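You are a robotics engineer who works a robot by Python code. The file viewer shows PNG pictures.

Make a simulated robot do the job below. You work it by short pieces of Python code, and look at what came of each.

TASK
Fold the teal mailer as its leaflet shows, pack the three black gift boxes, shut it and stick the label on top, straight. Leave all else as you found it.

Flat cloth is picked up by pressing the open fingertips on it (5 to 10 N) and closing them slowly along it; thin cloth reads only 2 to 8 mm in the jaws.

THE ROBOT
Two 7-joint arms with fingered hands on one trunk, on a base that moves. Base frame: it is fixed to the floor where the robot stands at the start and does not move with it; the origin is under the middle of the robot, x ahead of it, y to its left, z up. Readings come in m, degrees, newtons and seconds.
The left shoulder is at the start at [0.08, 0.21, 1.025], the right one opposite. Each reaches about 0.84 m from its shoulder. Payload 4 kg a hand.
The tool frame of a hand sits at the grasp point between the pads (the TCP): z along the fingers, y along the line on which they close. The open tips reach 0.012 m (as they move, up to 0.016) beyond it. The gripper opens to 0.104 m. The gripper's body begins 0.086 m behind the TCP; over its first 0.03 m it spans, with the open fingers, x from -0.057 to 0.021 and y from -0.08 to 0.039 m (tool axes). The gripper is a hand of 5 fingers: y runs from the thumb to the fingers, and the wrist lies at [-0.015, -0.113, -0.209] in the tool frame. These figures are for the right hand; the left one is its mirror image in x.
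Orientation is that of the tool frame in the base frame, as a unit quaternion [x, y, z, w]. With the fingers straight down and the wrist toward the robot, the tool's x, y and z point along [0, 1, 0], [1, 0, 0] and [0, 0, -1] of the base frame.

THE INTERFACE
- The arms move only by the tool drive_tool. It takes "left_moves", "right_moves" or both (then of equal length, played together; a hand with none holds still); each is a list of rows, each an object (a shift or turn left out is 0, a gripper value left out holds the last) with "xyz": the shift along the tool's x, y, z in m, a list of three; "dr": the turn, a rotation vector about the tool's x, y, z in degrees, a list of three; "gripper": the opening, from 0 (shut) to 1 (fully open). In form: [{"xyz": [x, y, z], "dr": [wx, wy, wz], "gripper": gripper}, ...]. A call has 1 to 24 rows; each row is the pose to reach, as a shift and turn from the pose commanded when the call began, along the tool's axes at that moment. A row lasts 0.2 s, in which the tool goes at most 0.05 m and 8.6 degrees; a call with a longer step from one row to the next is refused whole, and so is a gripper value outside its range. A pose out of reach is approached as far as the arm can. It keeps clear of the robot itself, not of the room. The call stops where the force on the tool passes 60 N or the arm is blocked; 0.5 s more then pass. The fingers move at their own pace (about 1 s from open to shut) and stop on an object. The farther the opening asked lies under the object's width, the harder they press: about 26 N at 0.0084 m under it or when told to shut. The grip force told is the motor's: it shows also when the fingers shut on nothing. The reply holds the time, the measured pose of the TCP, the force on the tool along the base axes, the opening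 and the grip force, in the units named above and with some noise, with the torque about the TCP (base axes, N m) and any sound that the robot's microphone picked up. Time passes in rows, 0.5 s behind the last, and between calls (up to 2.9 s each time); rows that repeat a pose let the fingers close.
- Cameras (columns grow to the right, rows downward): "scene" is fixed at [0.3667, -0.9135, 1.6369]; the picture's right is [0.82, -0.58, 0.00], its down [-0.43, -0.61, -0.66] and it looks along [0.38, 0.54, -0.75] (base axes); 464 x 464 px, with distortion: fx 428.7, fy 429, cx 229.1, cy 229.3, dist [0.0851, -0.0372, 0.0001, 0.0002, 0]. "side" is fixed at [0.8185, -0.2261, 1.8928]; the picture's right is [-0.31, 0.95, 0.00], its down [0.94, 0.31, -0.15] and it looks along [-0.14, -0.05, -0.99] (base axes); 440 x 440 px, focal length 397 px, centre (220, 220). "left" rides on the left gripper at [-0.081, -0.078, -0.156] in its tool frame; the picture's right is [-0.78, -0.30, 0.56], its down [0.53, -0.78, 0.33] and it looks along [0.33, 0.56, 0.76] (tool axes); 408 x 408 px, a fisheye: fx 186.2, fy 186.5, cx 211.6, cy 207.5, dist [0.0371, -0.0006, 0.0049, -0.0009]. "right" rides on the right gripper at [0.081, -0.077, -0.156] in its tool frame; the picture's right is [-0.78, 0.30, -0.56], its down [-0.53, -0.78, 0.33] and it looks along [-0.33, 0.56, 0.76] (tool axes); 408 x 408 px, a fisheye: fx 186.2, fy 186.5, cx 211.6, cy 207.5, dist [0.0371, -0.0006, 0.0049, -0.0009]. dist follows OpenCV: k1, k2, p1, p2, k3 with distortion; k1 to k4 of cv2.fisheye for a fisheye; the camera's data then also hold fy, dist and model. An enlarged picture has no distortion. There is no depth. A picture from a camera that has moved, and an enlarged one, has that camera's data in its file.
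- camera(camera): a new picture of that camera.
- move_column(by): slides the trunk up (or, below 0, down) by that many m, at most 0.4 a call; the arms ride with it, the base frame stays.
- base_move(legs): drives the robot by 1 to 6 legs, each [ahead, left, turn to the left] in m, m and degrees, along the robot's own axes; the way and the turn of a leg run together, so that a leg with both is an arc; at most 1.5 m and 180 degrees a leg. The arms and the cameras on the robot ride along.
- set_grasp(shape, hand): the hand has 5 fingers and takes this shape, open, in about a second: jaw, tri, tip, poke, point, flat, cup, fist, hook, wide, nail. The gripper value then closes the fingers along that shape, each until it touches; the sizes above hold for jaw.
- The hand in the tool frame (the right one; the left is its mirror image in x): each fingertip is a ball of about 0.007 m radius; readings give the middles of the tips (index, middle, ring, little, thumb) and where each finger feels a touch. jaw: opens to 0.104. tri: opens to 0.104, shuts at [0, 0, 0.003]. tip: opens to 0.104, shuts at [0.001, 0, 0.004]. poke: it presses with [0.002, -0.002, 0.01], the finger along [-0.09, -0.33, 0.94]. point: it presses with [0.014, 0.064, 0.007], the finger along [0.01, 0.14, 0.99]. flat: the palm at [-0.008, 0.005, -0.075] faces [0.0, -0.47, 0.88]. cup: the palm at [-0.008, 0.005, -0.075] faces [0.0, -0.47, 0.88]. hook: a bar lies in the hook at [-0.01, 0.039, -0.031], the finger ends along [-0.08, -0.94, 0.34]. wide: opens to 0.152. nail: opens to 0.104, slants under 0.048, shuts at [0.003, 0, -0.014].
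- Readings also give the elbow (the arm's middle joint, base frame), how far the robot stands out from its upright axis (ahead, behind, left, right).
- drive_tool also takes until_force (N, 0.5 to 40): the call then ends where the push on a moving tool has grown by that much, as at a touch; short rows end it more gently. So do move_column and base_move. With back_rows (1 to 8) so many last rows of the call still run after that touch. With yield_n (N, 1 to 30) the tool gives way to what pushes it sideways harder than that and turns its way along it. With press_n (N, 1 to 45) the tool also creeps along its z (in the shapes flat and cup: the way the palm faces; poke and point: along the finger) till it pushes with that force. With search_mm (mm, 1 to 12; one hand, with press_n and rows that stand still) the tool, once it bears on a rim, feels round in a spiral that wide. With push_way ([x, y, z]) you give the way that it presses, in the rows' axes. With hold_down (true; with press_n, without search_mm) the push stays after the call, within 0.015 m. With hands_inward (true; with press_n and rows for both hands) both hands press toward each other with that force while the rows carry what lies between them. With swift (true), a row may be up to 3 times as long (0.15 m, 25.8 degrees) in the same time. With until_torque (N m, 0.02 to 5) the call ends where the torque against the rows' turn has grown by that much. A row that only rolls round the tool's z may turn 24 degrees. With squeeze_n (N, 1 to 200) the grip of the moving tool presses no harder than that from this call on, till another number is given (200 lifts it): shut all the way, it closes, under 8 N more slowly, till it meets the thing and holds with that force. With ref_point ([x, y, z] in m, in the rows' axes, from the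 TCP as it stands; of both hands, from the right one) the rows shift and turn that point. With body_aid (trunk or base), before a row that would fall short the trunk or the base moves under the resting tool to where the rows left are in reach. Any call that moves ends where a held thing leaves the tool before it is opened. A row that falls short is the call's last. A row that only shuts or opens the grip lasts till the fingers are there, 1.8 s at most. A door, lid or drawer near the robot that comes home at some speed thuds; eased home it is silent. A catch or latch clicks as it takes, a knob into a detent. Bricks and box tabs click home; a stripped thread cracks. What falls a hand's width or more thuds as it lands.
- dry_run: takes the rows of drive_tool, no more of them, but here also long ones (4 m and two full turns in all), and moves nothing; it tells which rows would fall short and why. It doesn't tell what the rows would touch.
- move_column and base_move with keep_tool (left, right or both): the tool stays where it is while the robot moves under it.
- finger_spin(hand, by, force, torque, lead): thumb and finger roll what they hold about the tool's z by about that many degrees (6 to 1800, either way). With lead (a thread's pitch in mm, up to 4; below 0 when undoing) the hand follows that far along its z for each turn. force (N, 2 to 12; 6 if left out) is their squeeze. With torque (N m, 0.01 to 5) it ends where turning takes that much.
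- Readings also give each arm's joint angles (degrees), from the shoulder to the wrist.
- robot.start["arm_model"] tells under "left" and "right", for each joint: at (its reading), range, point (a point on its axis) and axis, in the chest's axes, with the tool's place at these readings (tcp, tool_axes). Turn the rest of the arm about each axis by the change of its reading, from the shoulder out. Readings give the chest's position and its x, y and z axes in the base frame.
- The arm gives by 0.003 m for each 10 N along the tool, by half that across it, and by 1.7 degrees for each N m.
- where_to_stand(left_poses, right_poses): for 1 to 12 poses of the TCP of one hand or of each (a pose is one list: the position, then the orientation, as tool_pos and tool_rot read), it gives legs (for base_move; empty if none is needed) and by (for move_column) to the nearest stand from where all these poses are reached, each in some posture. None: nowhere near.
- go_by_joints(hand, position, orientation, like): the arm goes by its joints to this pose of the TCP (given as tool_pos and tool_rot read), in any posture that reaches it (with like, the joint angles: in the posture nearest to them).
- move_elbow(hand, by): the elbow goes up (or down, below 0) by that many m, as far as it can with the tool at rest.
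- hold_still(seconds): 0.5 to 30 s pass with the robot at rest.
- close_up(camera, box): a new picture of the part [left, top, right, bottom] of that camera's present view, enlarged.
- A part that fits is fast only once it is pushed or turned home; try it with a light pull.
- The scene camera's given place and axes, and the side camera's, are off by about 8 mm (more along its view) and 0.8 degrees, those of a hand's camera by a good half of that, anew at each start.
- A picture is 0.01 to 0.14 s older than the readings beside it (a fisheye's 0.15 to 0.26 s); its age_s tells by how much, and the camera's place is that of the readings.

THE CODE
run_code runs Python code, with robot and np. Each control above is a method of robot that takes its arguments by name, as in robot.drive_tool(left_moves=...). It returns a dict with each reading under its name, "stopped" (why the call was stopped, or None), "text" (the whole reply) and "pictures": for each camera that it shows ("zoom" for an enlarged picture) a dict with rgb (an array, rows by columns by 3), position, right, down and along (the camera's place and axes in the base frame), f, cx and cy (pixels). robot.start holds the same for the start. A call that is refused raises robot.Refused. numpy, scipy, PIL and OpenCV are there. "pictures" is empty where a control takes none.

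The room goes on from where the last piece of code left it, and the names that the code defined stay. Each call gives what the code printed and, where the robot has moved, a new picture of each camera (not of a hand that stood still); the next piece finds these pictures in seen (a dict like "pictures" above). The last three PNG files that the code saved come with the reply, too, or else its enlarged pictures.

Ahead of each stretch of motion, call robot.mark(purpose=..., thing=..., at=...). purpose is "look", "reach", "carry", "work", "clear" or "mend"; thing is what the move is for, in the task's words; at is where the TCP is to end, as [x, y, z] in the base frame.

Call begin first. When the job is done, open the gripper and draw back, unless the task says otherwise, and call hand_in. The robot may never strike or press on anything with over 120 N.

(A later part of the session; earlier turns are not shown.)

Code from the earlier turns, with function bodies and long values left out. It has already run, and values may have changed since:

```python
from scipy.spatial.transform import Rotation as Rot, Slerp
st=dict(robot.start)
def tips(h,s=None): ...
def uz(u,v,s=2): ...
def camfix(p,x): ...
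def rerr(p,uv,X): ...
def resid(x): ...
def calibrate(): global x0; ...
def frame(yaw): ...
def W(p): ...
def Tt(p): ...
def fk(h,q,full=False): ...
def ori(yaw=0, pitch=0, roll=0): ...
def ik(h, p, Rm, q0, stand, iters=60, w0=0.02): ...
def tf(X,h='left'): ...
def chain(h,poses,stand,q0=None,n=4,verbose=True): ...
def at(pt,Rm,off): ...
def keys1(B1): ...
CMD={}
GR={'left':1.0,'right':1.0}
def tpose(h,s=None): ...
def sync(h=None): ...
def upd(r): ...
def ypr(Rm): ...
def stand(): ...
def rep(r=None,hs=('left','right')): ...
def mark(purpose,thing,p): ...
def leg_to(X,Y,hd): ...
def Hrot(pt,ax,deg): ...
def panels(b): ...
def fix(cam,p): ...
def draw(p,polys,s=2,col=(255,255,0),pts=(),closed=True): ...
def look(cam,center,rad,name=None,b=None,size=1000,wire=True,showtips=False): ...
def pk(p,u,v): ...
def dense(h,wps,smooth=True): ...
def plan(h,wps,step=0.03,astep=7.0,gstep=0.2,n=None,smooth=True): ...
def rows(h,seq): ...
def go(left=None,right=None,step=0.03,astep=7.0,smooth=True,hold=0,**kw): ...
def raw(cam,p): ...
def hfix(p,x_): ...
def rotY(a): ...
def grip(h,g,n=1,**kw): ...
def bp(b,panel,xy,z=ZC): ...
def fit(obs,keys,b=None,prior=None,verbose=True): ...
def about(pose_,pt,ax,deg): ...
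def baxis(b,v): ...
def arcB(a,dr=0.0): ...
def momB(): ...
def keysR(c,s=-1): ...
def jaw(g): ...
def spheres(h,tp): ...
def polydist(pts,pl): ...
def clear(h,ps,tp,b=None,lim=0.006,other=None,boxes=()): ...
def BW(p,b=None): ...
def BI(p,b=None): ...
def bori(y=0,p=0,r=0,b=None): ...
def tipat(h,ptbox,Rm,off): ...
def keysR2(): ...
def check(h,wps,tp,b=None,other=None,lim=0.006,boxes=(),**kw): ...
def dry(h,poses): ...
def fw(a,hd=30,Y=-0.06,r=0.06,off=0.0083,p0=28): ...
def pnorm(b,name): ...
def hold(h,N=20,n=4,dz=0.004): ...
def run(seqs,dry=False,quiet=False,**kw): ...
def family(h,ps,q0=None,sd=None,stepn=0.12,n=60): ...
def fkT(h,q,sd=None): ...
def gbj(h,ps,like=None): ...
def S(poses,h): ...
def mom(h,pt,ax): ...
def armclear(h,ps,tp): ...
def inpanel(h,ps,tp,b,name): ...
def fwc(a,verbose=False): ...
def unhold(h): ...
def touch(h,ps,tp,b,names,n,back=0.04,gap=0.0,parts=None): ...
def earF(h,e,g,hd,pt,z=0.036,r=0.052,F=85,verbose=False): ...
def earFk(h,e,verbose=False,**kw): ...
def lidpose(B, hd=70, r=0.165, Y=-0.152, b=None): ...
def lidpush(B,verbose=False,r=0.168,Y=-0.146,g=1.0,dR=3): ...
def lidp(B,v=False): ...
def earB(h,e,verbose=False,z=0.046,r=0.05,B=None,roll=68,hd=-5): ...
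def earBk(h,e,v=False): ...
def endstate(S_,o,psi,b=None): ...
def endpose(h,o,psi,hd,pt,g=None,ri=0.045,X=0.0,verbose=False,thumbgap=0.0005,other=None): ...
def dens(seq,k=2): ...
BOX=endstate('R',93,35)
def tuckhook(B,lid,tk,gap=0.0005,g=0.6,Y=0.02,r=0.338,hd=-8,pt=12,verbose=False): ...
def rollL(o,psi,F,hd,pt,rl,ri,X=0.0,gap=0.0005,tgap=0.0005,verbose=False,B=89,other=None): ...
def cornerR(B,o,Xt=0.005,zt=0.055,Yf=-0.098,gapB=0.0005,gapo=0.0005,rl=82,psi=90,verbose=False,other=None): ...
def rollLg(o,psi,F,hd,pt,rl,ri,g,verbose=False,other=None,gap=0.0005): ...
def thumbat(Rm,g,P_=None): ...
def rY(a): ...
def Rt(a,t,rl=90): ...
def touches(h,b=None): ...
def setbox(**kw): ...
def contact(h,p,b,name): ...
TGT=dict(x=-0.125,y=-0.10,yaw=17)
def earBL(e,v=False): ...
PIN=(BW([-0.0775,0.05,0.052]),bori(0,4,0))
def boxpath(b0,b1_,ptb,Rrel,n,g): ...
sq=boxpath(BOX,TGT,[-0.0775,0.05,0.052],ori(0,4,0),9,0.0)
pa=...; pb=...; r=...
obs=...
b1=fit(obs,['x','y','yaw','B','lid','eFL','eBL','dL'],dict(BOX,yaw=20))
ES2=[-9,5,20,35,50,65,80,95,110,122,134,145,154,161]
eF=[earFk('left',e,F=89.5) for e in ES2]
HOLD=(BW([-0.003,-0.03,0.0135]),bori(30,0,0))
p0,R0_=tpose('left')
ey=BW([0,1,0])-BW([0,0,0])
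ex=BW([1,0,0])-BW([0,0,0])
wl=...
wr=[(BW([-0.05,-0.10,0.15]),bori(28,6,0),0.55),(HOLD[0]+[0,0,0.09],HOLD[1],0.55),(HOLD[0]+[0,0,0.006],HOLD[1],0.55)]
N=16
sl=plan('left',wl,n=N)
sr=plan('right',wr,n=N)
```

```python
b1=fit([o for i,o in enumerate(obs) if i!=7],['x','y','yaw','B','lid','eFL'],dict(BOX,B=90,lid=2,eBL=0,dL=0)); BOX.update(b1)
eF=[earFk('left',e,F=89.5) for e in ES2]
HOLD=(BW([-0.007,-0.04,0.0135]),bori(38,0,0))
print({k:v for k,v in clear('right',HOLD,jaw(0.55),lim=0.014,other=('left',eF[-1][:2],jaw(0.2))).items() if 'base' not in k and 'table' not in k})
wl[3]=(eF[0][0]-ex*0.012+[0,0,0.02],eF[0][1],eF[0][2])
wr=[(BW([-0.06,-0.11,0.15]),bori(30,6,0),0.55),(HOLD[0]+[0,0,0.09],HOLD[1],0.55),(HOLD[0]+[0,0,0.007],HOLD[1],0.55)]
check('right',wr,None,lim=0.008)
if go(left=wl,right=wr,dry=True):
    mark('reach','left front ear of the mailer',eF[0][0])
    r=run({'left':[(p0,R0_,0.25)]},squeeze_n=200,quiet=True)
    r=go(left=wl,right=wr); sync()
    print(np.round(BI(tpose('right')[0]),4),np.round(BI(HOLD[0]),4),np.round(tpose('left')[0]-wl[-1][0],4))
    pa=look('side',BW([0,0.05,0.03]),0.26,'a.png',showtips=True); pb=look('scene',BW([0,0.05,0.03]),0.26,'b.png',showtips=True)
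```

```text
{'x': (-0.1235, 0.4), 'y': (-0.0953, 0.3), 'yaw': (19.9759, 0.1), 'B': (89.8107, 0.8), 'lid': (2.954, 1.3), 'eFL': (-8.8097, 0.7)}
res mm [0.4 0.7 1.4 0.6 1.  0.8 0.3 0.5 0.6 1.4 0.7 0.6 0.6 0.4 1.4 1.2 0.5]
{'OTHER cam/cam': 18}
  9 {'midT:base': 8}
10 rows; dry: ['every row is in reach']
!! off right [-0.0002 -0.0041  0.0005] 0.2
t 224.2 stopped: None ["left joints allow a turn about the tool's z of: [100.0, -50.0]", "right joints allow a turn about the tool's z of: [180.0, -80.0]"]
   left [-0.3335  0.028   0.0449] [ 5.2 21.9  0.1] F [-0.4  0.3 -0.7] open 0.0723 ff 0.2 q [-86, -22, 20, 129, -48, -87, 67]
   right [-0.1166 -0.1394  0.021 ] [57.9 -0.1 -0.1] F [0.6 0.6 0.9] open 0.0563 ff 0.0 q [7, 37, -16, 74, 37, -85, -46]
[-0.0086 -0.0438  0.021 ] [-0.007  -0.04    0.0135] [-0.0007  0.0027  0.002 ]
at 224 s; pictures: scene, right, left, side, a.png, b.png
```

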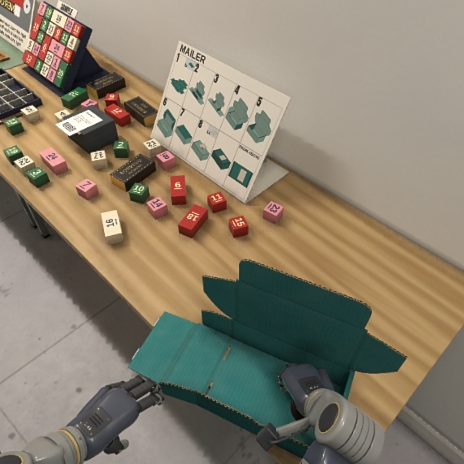

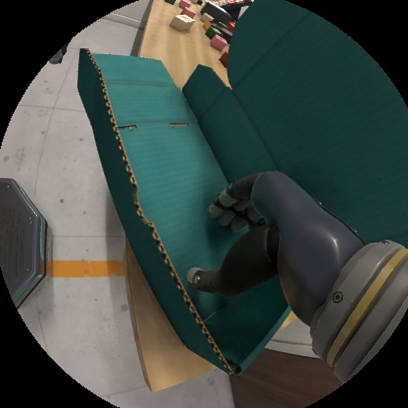

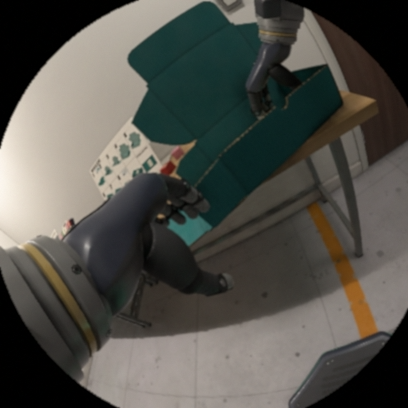

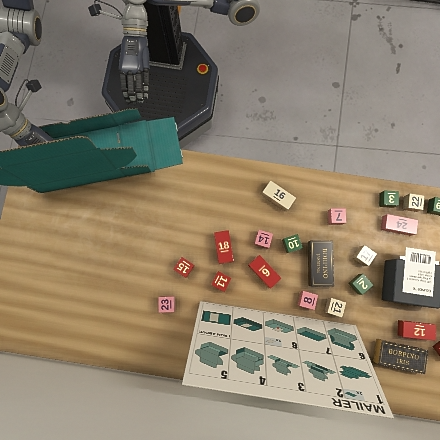

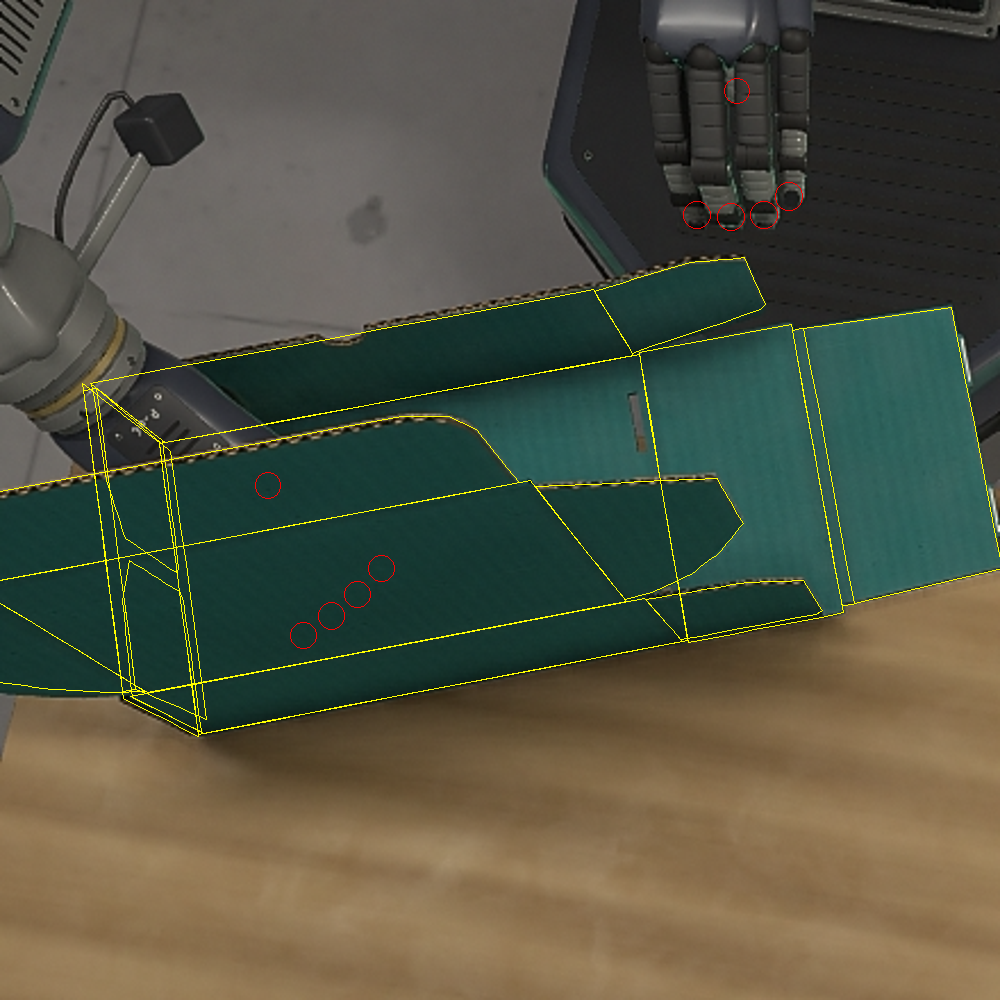

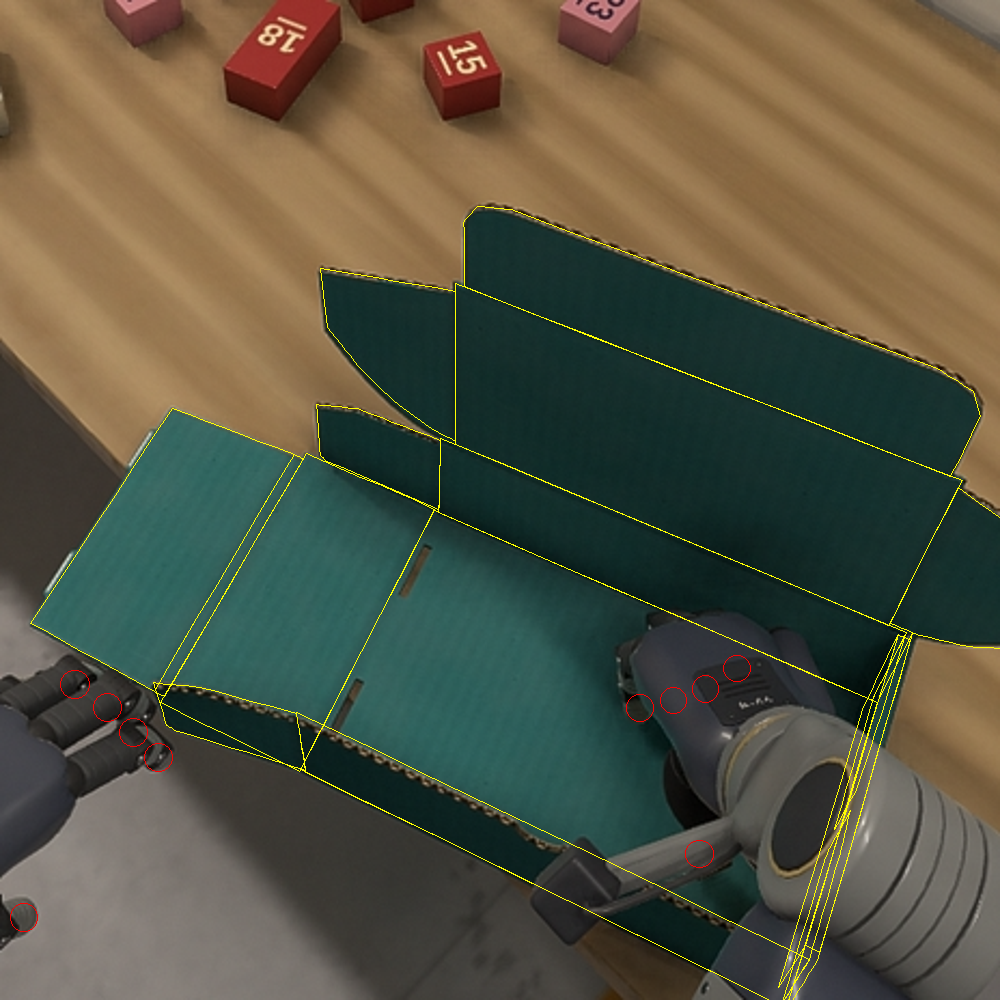

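```python
mark('work','base of the mailer',HOLD[0])
p,Rm=CMD['right']
r=run({'right':[(p+[0,0,-0.004],Rm,0.55),(p+[0,0,-0.007],Rm,0.55)]+[(p+[0,0,-0.007],Rm,0.55)]*2},press_n=22,hold_down=True)
print(st.get('right_still pressing with'))
sq=[eF[0]]+eF
sq[0]=((CMD['left'][0]+eF[0][0])/2,eF[0][1],eF[0][2])
if run({'left':list(sq)},dry=True) and st['right_force'][2]>15:
    mark('work','left front ear of the mailer',sq[-1][0])
    r=run({'left':list(sq)}); rep(hs=['right'])
    b1=dict(BOX,eFL=161)
    pa=look('side',BW([-0.04,0.1,0.03]),0.13,'a.png',b=b1,showtips=True); pb=look('scene',BW([-0.04,0.08,0.03]),0.15,'b.png',b=b1,showtips=True); pr=look('right',BW([-0.05,0.09,0.04]),0.09,'c.png',b=b1,showtips=True)
```

```text
t 225.5 stopped: None ['right_touch: [[0.0097, 0.0355, 0.0119], [-0.007, 0.0359, 0.0122], -, -, [0.0039, -0.0421, 0.0128]]', "right joints allow a turn about the tool's z of: [180.0, -80.0]"]
   right [-0.1154 -0.1385  0.0126] [57.9  0.4 -0.5] F [-2.5 -0.7 23. ] open 0.0581 ff 0.1 q [7, 37, -16, 73, 37, -83, -47]
22
15 rows; dry: ['every row is in reach']
t 229.0 stopped: None ['left_touch: [[-0.0068, 0.0101, 0.0031], -, -, -, [0.0003, -0.0001, 0.0]]', 'right_touch: [[0.0086, 0.0389, 0.0112], -, -, -, [0.0031, -0.0408, 0.0112]]', "left joints allow a turn about the tool's z of: [110.0, -150.0]"]
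   left [-0.2188 -0.039   0.0416] [10.   0.5 -0.2] F [-1.1  4.7  1.5] open 0.0183 ff 6.0 q [-73, 28, 46, 101, -40, -86, 26]
t 229.0 stopped: None ['left_touch: [[-0.0068, 0.0101, 0.0031], -, -, -, [0.0003, -0.0001, 0.0]]', 'right_touch: [[0.0086, 0.0389, 0.0112], -, -, -, [0.0031, -0.0408, 0.0112]]', "left joints allow a turn about the tool's z of: [110.0, -150.0]"]
   right [-0.1144 -0.1377  0.0112] [57.7  0.4 -0.9] F [ 0.5 -0.7 23.7] open 0.0571 ff 0.6 q [7, 37, -16, 73, 37, -83, -47]
at 229 s; pictures: scene, right, left, side, a.png, b.png, c.png
```

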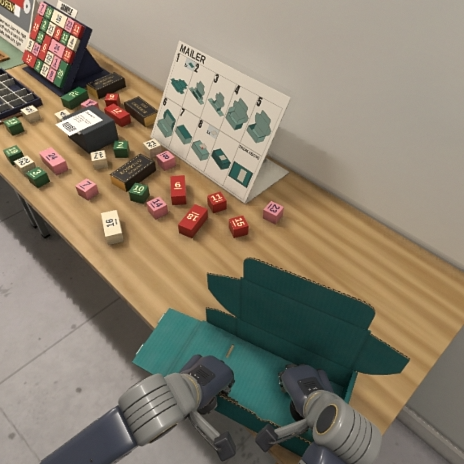

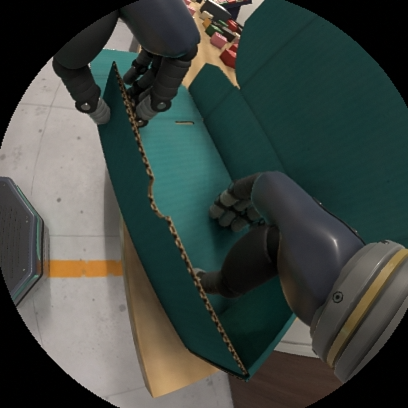

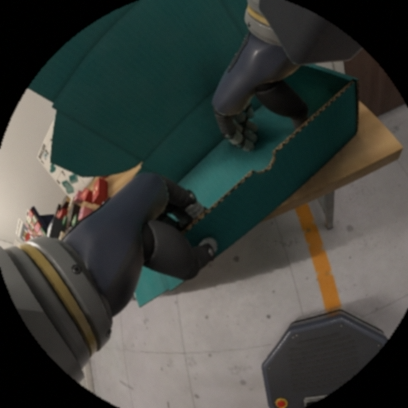

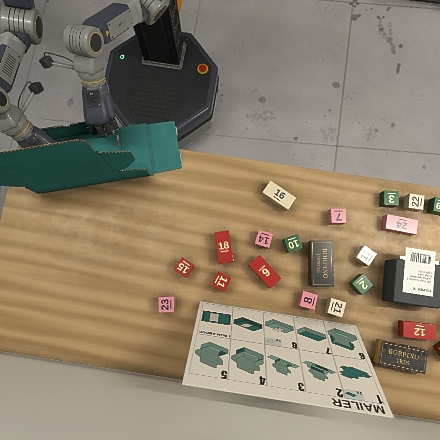

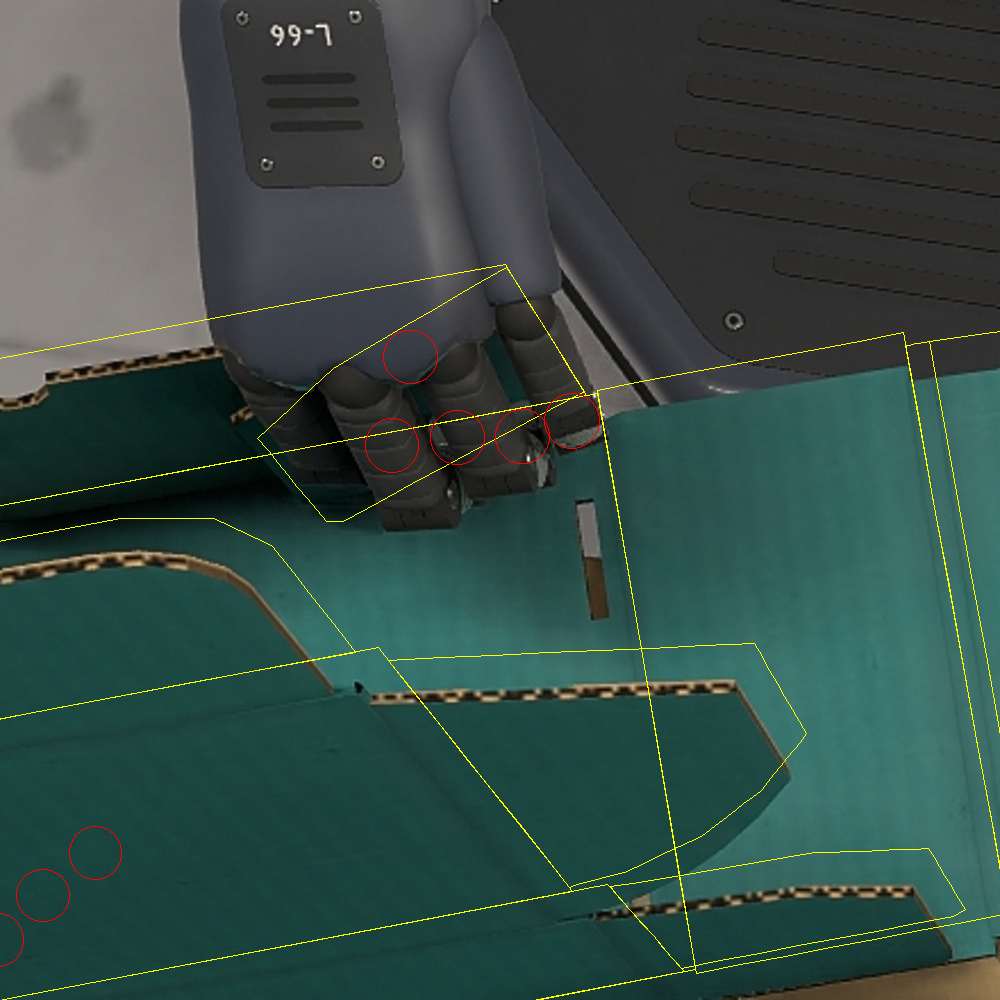

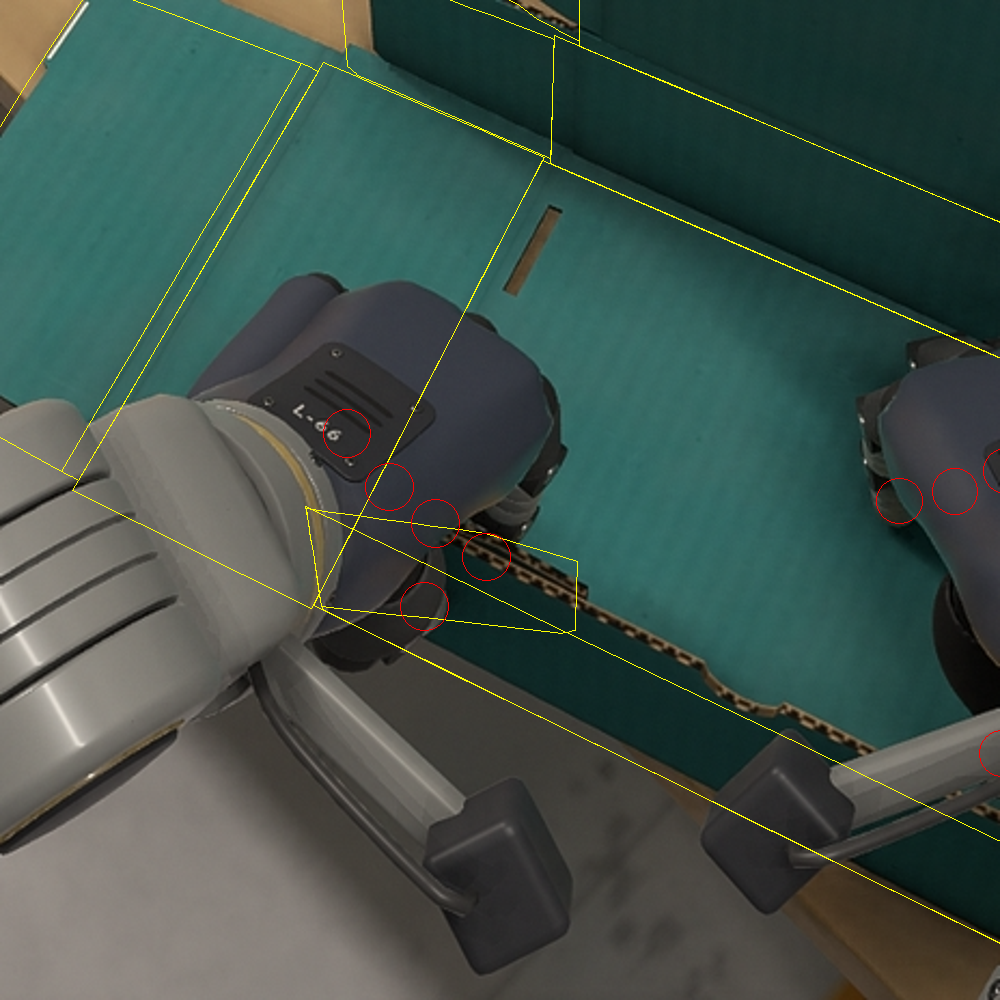

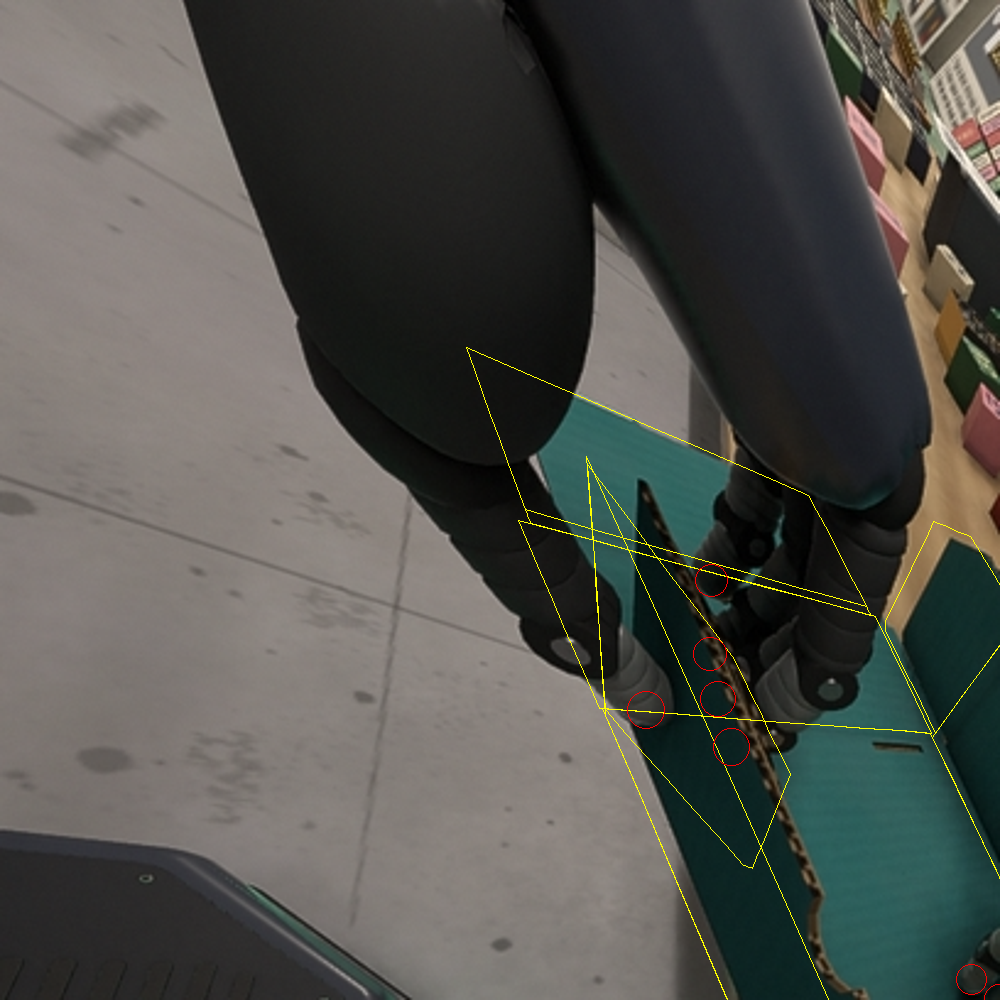

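```python
pa2=look('side',BW([0,0.05,0.03]),0.26,'a.png',wire=False); pb2=look('scene',BW([0,0.05,0.03]),0.26,'b.png',wire=False)
obs=[(pa,(584,501),'base',(-0.0555,0.116)),(pa,(600,619),'base',(-0.0245,0.116)),(pb,(556,207),'base',(0.0555,0.116)),(pb,(510,294),'base',(0.0245,0.116)),(pa,(914,890),'eBL',(0.136,0.1915)),(pa,(905,366),'oL',(-0.0775,0.201)),(pb,(351,44),'oL',(0.0775,0.201))]
b1=fit(obs,['x','y','yaw'],BOX)
_=look('side',BW([0,0.05,0.03]),0.26,'a.png',b=b1); _=look('scene',BW([0,0.05,0.03]),0.26,'b.png',b=b1)
```

```text
{'x': (-0.1185, 0.9), 'y': (-0.0965, 0.5), 'yaw': (18.5349, 0.3)}
res mm [0.7 0.3 1.1 0.1 0.3 0.5 0.4]
at 229 s; pictures: a.png, b.png
```

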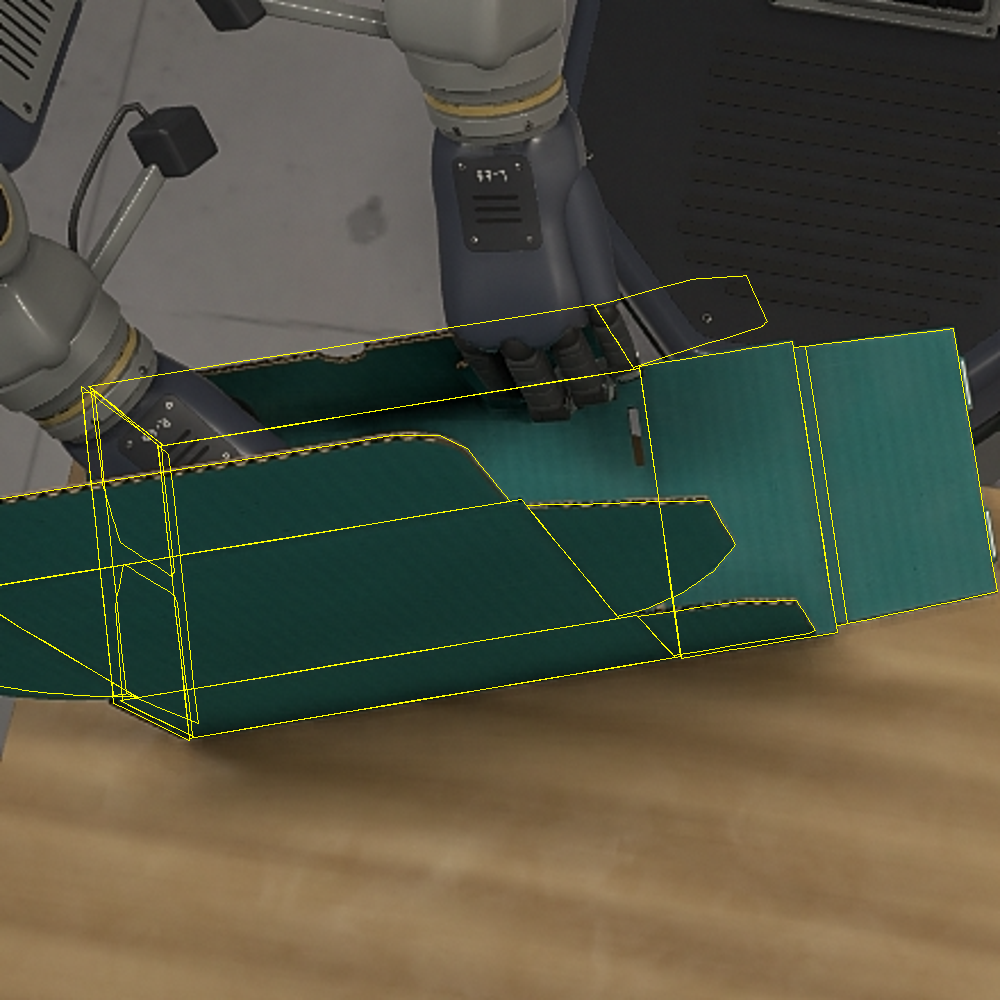

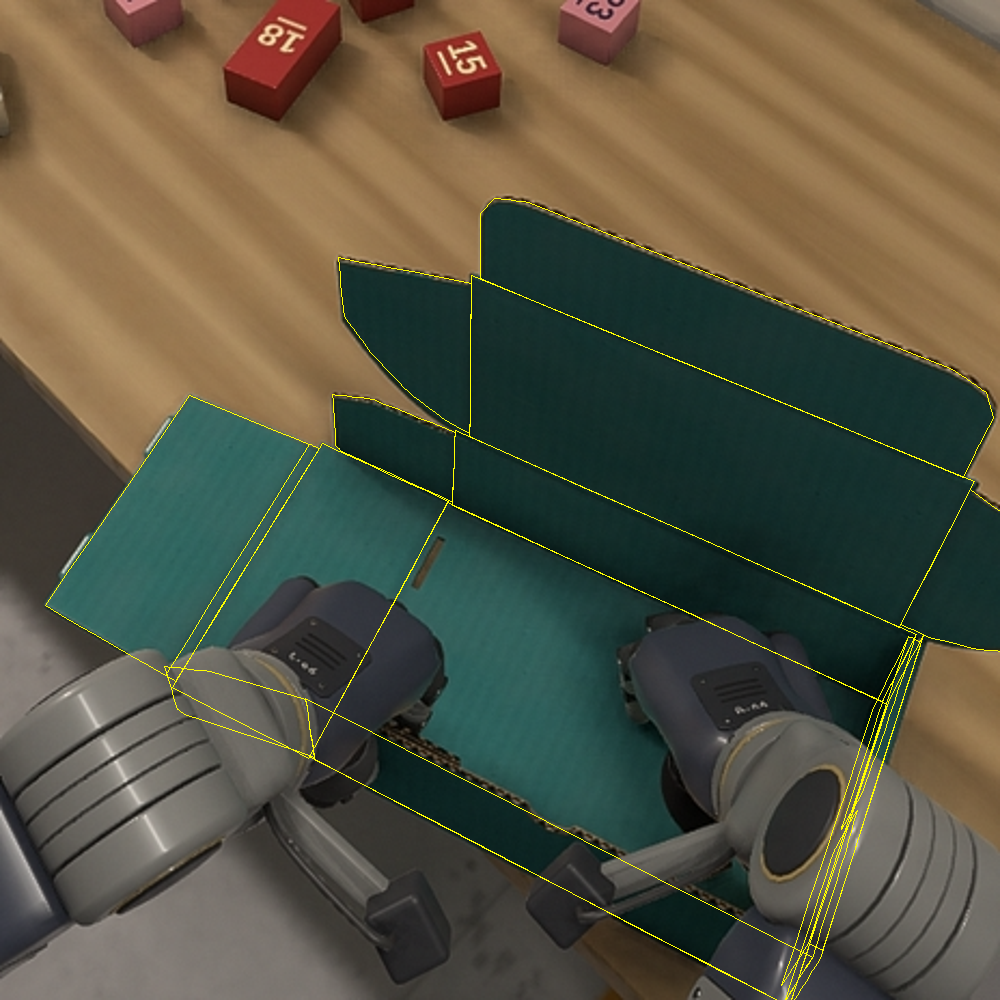

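```python
BOX.update({k:b1[k] for k in ('x','y','yaw')}); ey=BW([0,1,0])-BW([0,0,0]); ex=BW([1,0,0])-BW([0,0,0])
sync('left')
rev=[earFk('left',e,F=89.5) for e in (152,140,126,112,98,84,72)]
def earBL(e,v=False): return earB('left',e,v,z=0.046,roll=float(np.interp(e,[0,90,140],[66,70,76])),hd=float(np.interp(e,[0,50,150],[12,0,-2])),B=89.5)
EB2=[0,12,26,40,54,68,82,96,110,122,134,144,152,158]
BOX.update(eFL=97)
eB=[earBL(e,True) for e in EB2]
pre=(eB[0][0]+ex*0.01+ey*0.012,eB[0][1],eB[0][2])
wl=[(BW([-0.03,0.19,0.06]),bori(-12,4,-20),0.7),(BW([0.07,0.255,0.065]),bori(-12,0,-52),0.66),(pre[0]+ey*0.04+[0,0,0.004],pre[1],0.66),pre]
sv=CMD['left'],GR['left']; CMD['left']=rev[-1][:2]; GR['left']=rev[-1][2]
check('left',wl,None,lim=0.008); pth=plan('left',wl)
CMD['left'],GR['left']=sv
print(len(pth), run({'left':rev+pth},dry=True))
print([armclear('left',p[:2],jaw(p[2])) for p in eB[-3:]],[clear('left',p[:2],jaw(p[2]),lim=-1,other=('right',tpose('right'),jaw(0.55))) for p in eB[-3:]])
_=chain('left',[p[:2] for p in rev[::3]+wl+eB[::4]],stand())
```

```text
0 ('thb2', 'eBL', -1) {'thb2:eBL': 0, 'thbT:eBL': 2} [ 0.112  0.155 -0.092]
12 ('thb2', 'eBL', 0) {'thb2:eBL': 0, 'thbT:eBL': 1} [ 0.112  0.16  -0.081]
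26 ('thbT', 'eBL', 0) {'thb2:eBL': 2, 'thbT:eBL': 0} [ 0.112  0.163 -0.069]
40 ('thbT', 'eBL', 0) {'thb2:eBL': 3, 'thbT:eBL': 0} [ 0.112  0.163 -0.058]
54 ('thbT', 'eBL', 0) {'thb2:eBL': 4, 'thbT:eBL': 0} [ 0.112  0.159 -0.048]
68 ('thbT', 'eBL', 0) {'thbT:eBL': 0} [ 0.112  0.149 -0.04 ]
82 ('thbT', 'eBL', 0) {'thbT:eBL': 0} [ 0.112  0.139 -0.035]
96 ('thbT', 'eBL', 0) {'thbT:eBL': 0} [ 0.112  0.127 -0.032]
110 ('thbT', 'eBL', 0) {'thbT:eBL': 1, 'litT:table': 5} [ 0.112  0.114 -0.022]
122 ('thbT', 'eBL', 0) {'thbT:eBL': 1, 'lit2:table': 4, 'litT:table': 4} [ 0.112  0.104 -0.016]
134 ('thbT', 'eBL', 0) {'idxT:B': 4, 'midT:B': 4, 'thbT:eBL': 1, 'lit2:table': 3, 'litT:table': 3} [ 0.112  0.094 -0.012]
144 ('thbT', 'eBL', 0) {'idxT:B': 2, 'midT:B': 2, 'rngT:B': 3, 'lit2:B': 4, 'litT:B': 3, 'lit2:eBL': 4, 'thbT:eBL': 0, 'lit2:table': 3, 'litT:table': 3} [ 0.112  0.087 -0.01 ]
152 ('thbT', 'eBL', 0) {'idx2:B': 4, 'idxT:B': 1, 'midT:B': 1, 'rngT:B': 2, 'lit2:B': 3, 'litT:B': 2, 'lit2:eBL': 5, 'thbT:eBL': 0, 'lit2:table': 3, 'litT:table': 3} [ 0.112  0.083 -0.009]
158 ('thbT', 'eBL', 0) {'idx2:B': 4, 'idxT:B': 1, 'midT:B': 1, 'rngT:B': 2, 'lit2:B': 3, 'litT:B': 2, 'thbT:eBL': 0, 'lit2:table': 2, 'litT:table': 2} [ 0.112  0.079 -0.008]
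  11 {'litT:table': 8}
19 rows; dry: ['every row is in reach']
12 True
[('thbT', np.float64(0.259)), ('thb2', np.float64(0.258)), ('thb2', np.float64(0.258))] [{}, {}, {}]
left [-0.21  -0.034  0.041] q [-70.  28.  45. 101. -38. -86.  22.] err 0.0000 elbow [-0.57  0.04  0.09] margin 29
left [-0.222  0.002  0.04 ] q [-67.  21.  44. 108. -30. -87.  17.] err 0.0000 elbow [-0.57  0.07  0.07] margin 28
left [-0.24   0.037  0.034] q [-65.   3.  38. 117. -24. -79.  26.] err 0.0000 elbow [-0.61  0.16  0.06] margin 30
left [-0.207  0.074  0.06 ] q [-47.  10.  47. 117.   5. -81.  13.] err 0.0000 elbow [-0.58  0.12  0.06] margin 30
left [-0.133  0.168  0.065] q [-10.  29.  52.  86.  36. -92. -10.] err 0.0000 elbow [-0.46  0.12  0.09] margin 23
left [-0.055  0.151  0.052] q [ -1.  38.  47.  60.  44. -82. -14.] err 0.0000 elbow [-0.42  0.14  0.11] margin 33
left [-0.043  0.114  0.048] q [ -4.  37.  43.  60.  46. -76. -12.] err 0.0000 elbow [-0.43  0.13  0.11] margin 39
left [-0.048  0.099  0.048] q [ -6.  34.  40.  63.  49. -74.  -9.] err 0.0000 elbow [-0.44  0.13  0.1 ] margin 41
left [-0.089  0.08   0.048] q [-21.  16.  43.  83.  55. -57.   4.] err 0.0000 elbow [-0.54  0.12  0.07] margin 58
left [-0.094  0.032  0.048] q [-29.  12.  41.  84.  59. -46.   8.] err 0.0000 elbow [-0.56  0.13  0.06] margin 63
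left [-0.082  0.003  0.048] q [-32.  13.  39.  80.  64. -39.   6.] err 0.0000 elbow [-0.56  0.12  0.06] margin 67
at 229 s; pictures: scene, side
```

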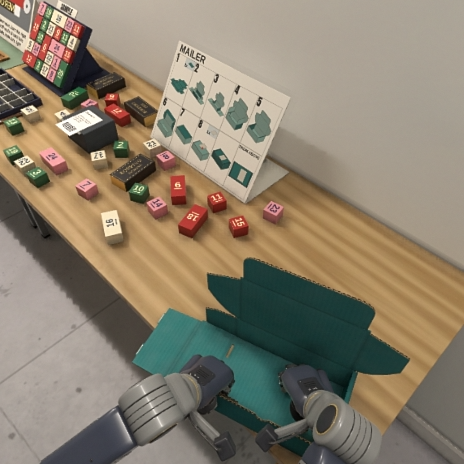

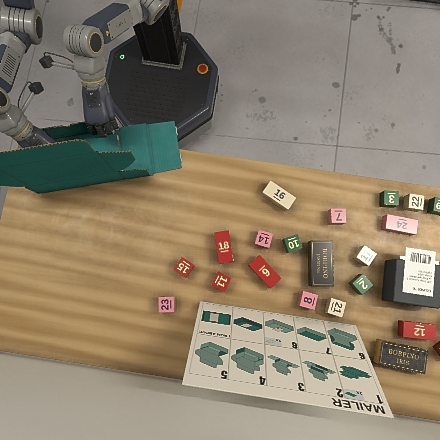

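```python
def earBL(e,v=False): return earB('left',e,v,z=0.0505,roll=float(np.interp(e,[0,90,140],[66,70,76])),hd=float(np.interp(e,[0,50,150],[12,0,-2])),B=89.5)
eB=[earBL(e) for e in EB2]
for e,p in zip(EB2,eB):
    c_={k:v for k,v in clear('left',p[:2],jaw(p[2]),dict(BOX,eBL=e),lim=0.007).items() if not k.endswith(('eBL',':B'))}
    if c_: print(e,c_)
pre=(eB[0][0]+ex*0.01+ey*0.012,eB[0][1],eB[0][2])
wl=[(BW([-0.03,0.19,0.06]),bori(-12,4,-20),0.7),(BW([0.07,0.255,0.066]),bori(-12,0,-52),0.66),(pre[0]+ey*0.04+[0,0,0.002],pre[1],0.66),pre]
sv=CMD['left'],GR['left']; CMD['left']=rev[-1][:2]; GR['left']=rev[-1][2]
check('left',wl,None,lim=0.008); pth=plan('left',wl)
CMD['left'],GR['left']=sv
if run({'left':rev+pth},dry=True):
    mark('reach','left back ear of the mailer',pre[0])
    r=run({'left':rev+pth}); sync('left'); print(np.round(tpose('left')[0]-pre[0],4))
    pa=look('side',BW([0,0.12,0.03]),0.16,'a.png',showtips=True); pb=look('scene',BW([0,0.1,0.03]),0.18,'b.png',showtips=True)
```

```text
158 {'lit2:table': 7, 'litT:table': 7}
19 rows; dry: ['every row is in reach']
!! off left [ 0.0003 -0.0044  0.0001] 0.4
t 233.9 stopped: None ['right_touch: [[0.009, 0.0392, 0.0117], -, -, -, [0.0024, -0.0404, 0.0118]]', "left joints allow a turn about the tool's z of: [50.0, -110.0]"]
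   left [-0.0423  0.1091  0.0522] [  7.4  -0.8 -65.8] F [ 0.2  0.1 -0.2] open 0.0688 ff 0.1 q [-14, 46, 69, 60, 29, -82, -19]
[ 0.0003 -0.0044  0.0001]
at 234 s; pictures: scene, left, side, a.png, b.png
```

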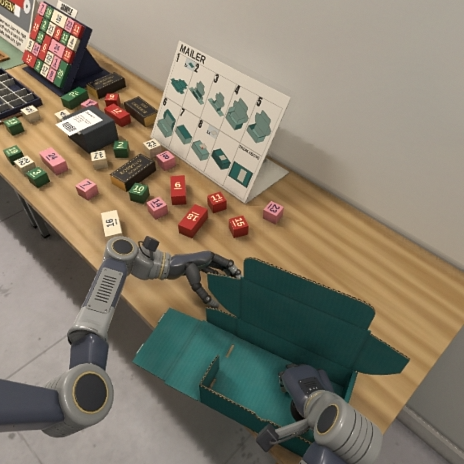

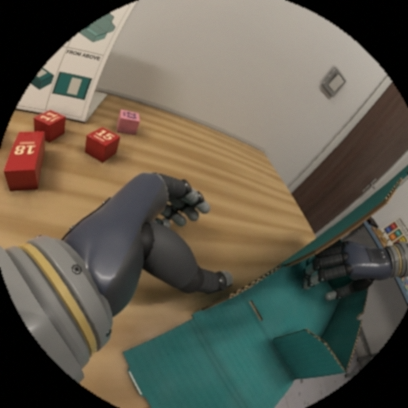

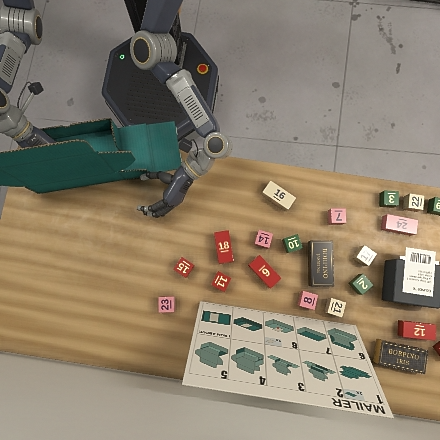

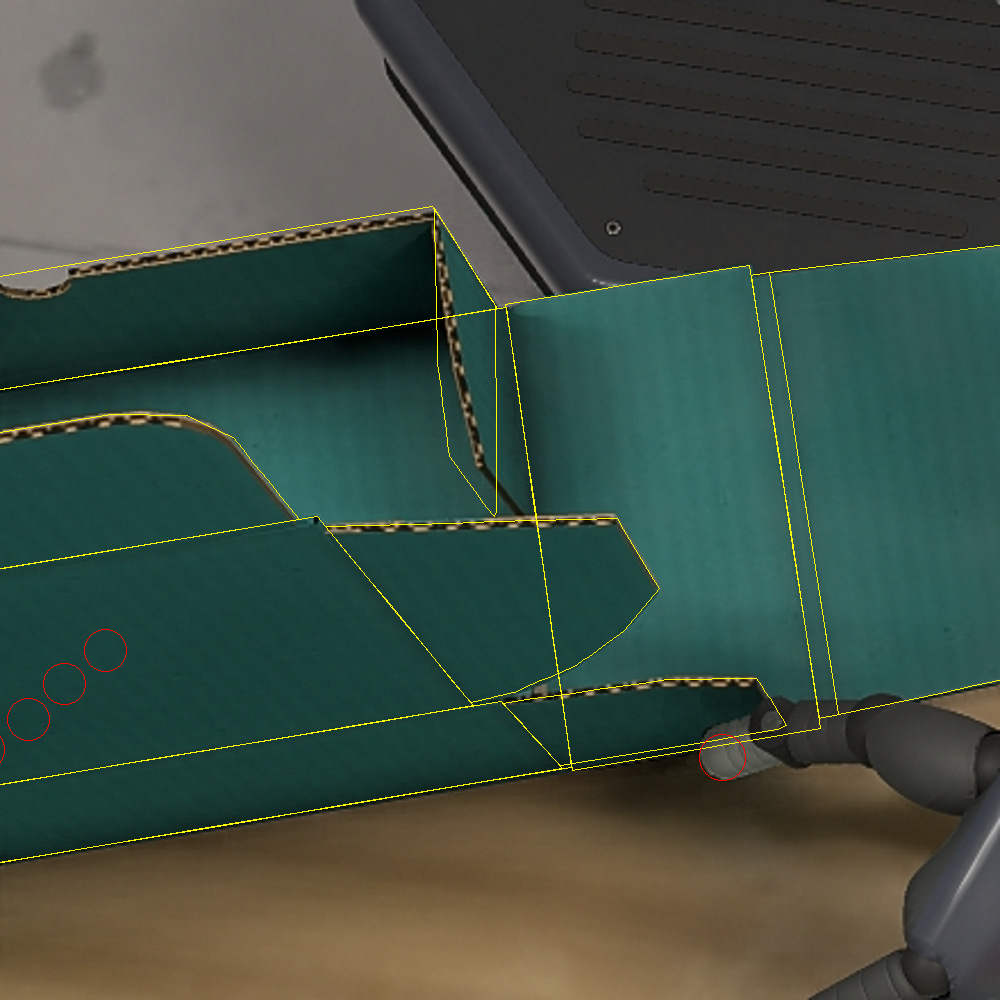

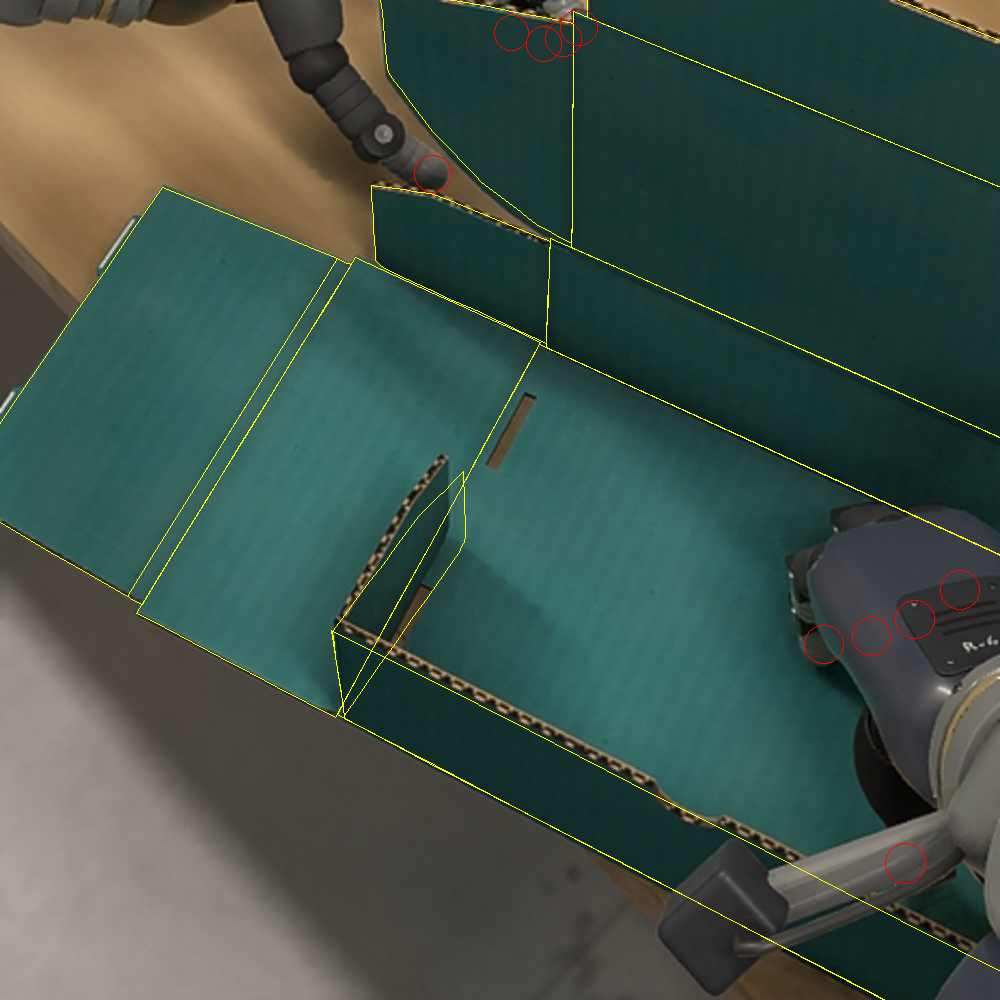

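```python
BOX.update(F=91,eFL=90)
for e,p in zip(EB2,eB):
    c_={k:v for k,v in clear('left',p[:2],jaw(p[2]),dict(BOX,eBL=e),lim=0.007).items() if not k.endswith(('eBL',':B'))}
    if c_: print(e,c_)
if run({'left':list(eB)},dry=True):
    mark('work','left back ear of the mailer',eB[-1][0])
    r=run({'left':list(eB)}); rep(hs=['right'])
    b1=dict(BOX,eBL=160)
    pb=look('scene',BW([0,0.1,0.03]),0.18,'a.png',b=b1,showtips=True); pr=look('right',BW([0.05,0.09,0.04]),0.09,'b.png',b=b1,showtips=True)
```

```text
158 {'lit2:table': 7, 'litT:table': 7}
14 rows; dry: ['every row is in reach']
t 237.9 stopped: None ['left_touch: [[-0.0061, 0.0073, 0.0029], [0.0109, 0.0077, 0.0028], [0.0284, 0.0092, -0.0004], -, [-0.0017, -0.012, 0.0035]]', 'right_touch: [[0.0089, 0.0387, 0.0123], -, -, -, [0.0035, -0.0404, 0.0108]]', "left joints allow a turn about the tool's z of: [100.0, -160.0]"]
   left [-0.0787  0.0039  0.0506] [ 20.1   0.5 -76. ] F [ 2.5 -0.1  0. ] open 0.0241 ff 10.4 q [-55, 36, 90, 79, 46, -60, -12]
t 237.9 stopped: None ['left_touch: [[-0.0061, 0.0073, 0.0029], [0.0109, 0.0077, 0.0028], [0.0284, 0.0092, -0.0004], -, [-0.0017, -0.012, 0.0035]]', 'right_touch: [[0.0089, 0.0387, 0.0123], -, -, -, [0.0035, -0.0404, 0.0108]]', "left joints allow a turn about the tool's z of: [100.0, -160.0]"]
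   right [-0.1141 -0.1383  0.0114] [57.8  0.6 -0.6] F [-0.3 -0.1 22.8] open 0.057 ff 0.8 q [7, 37, -15, 73, 37, -83, -47]
at 239 s; pictures: scene, left, side, a.png, b.png
```

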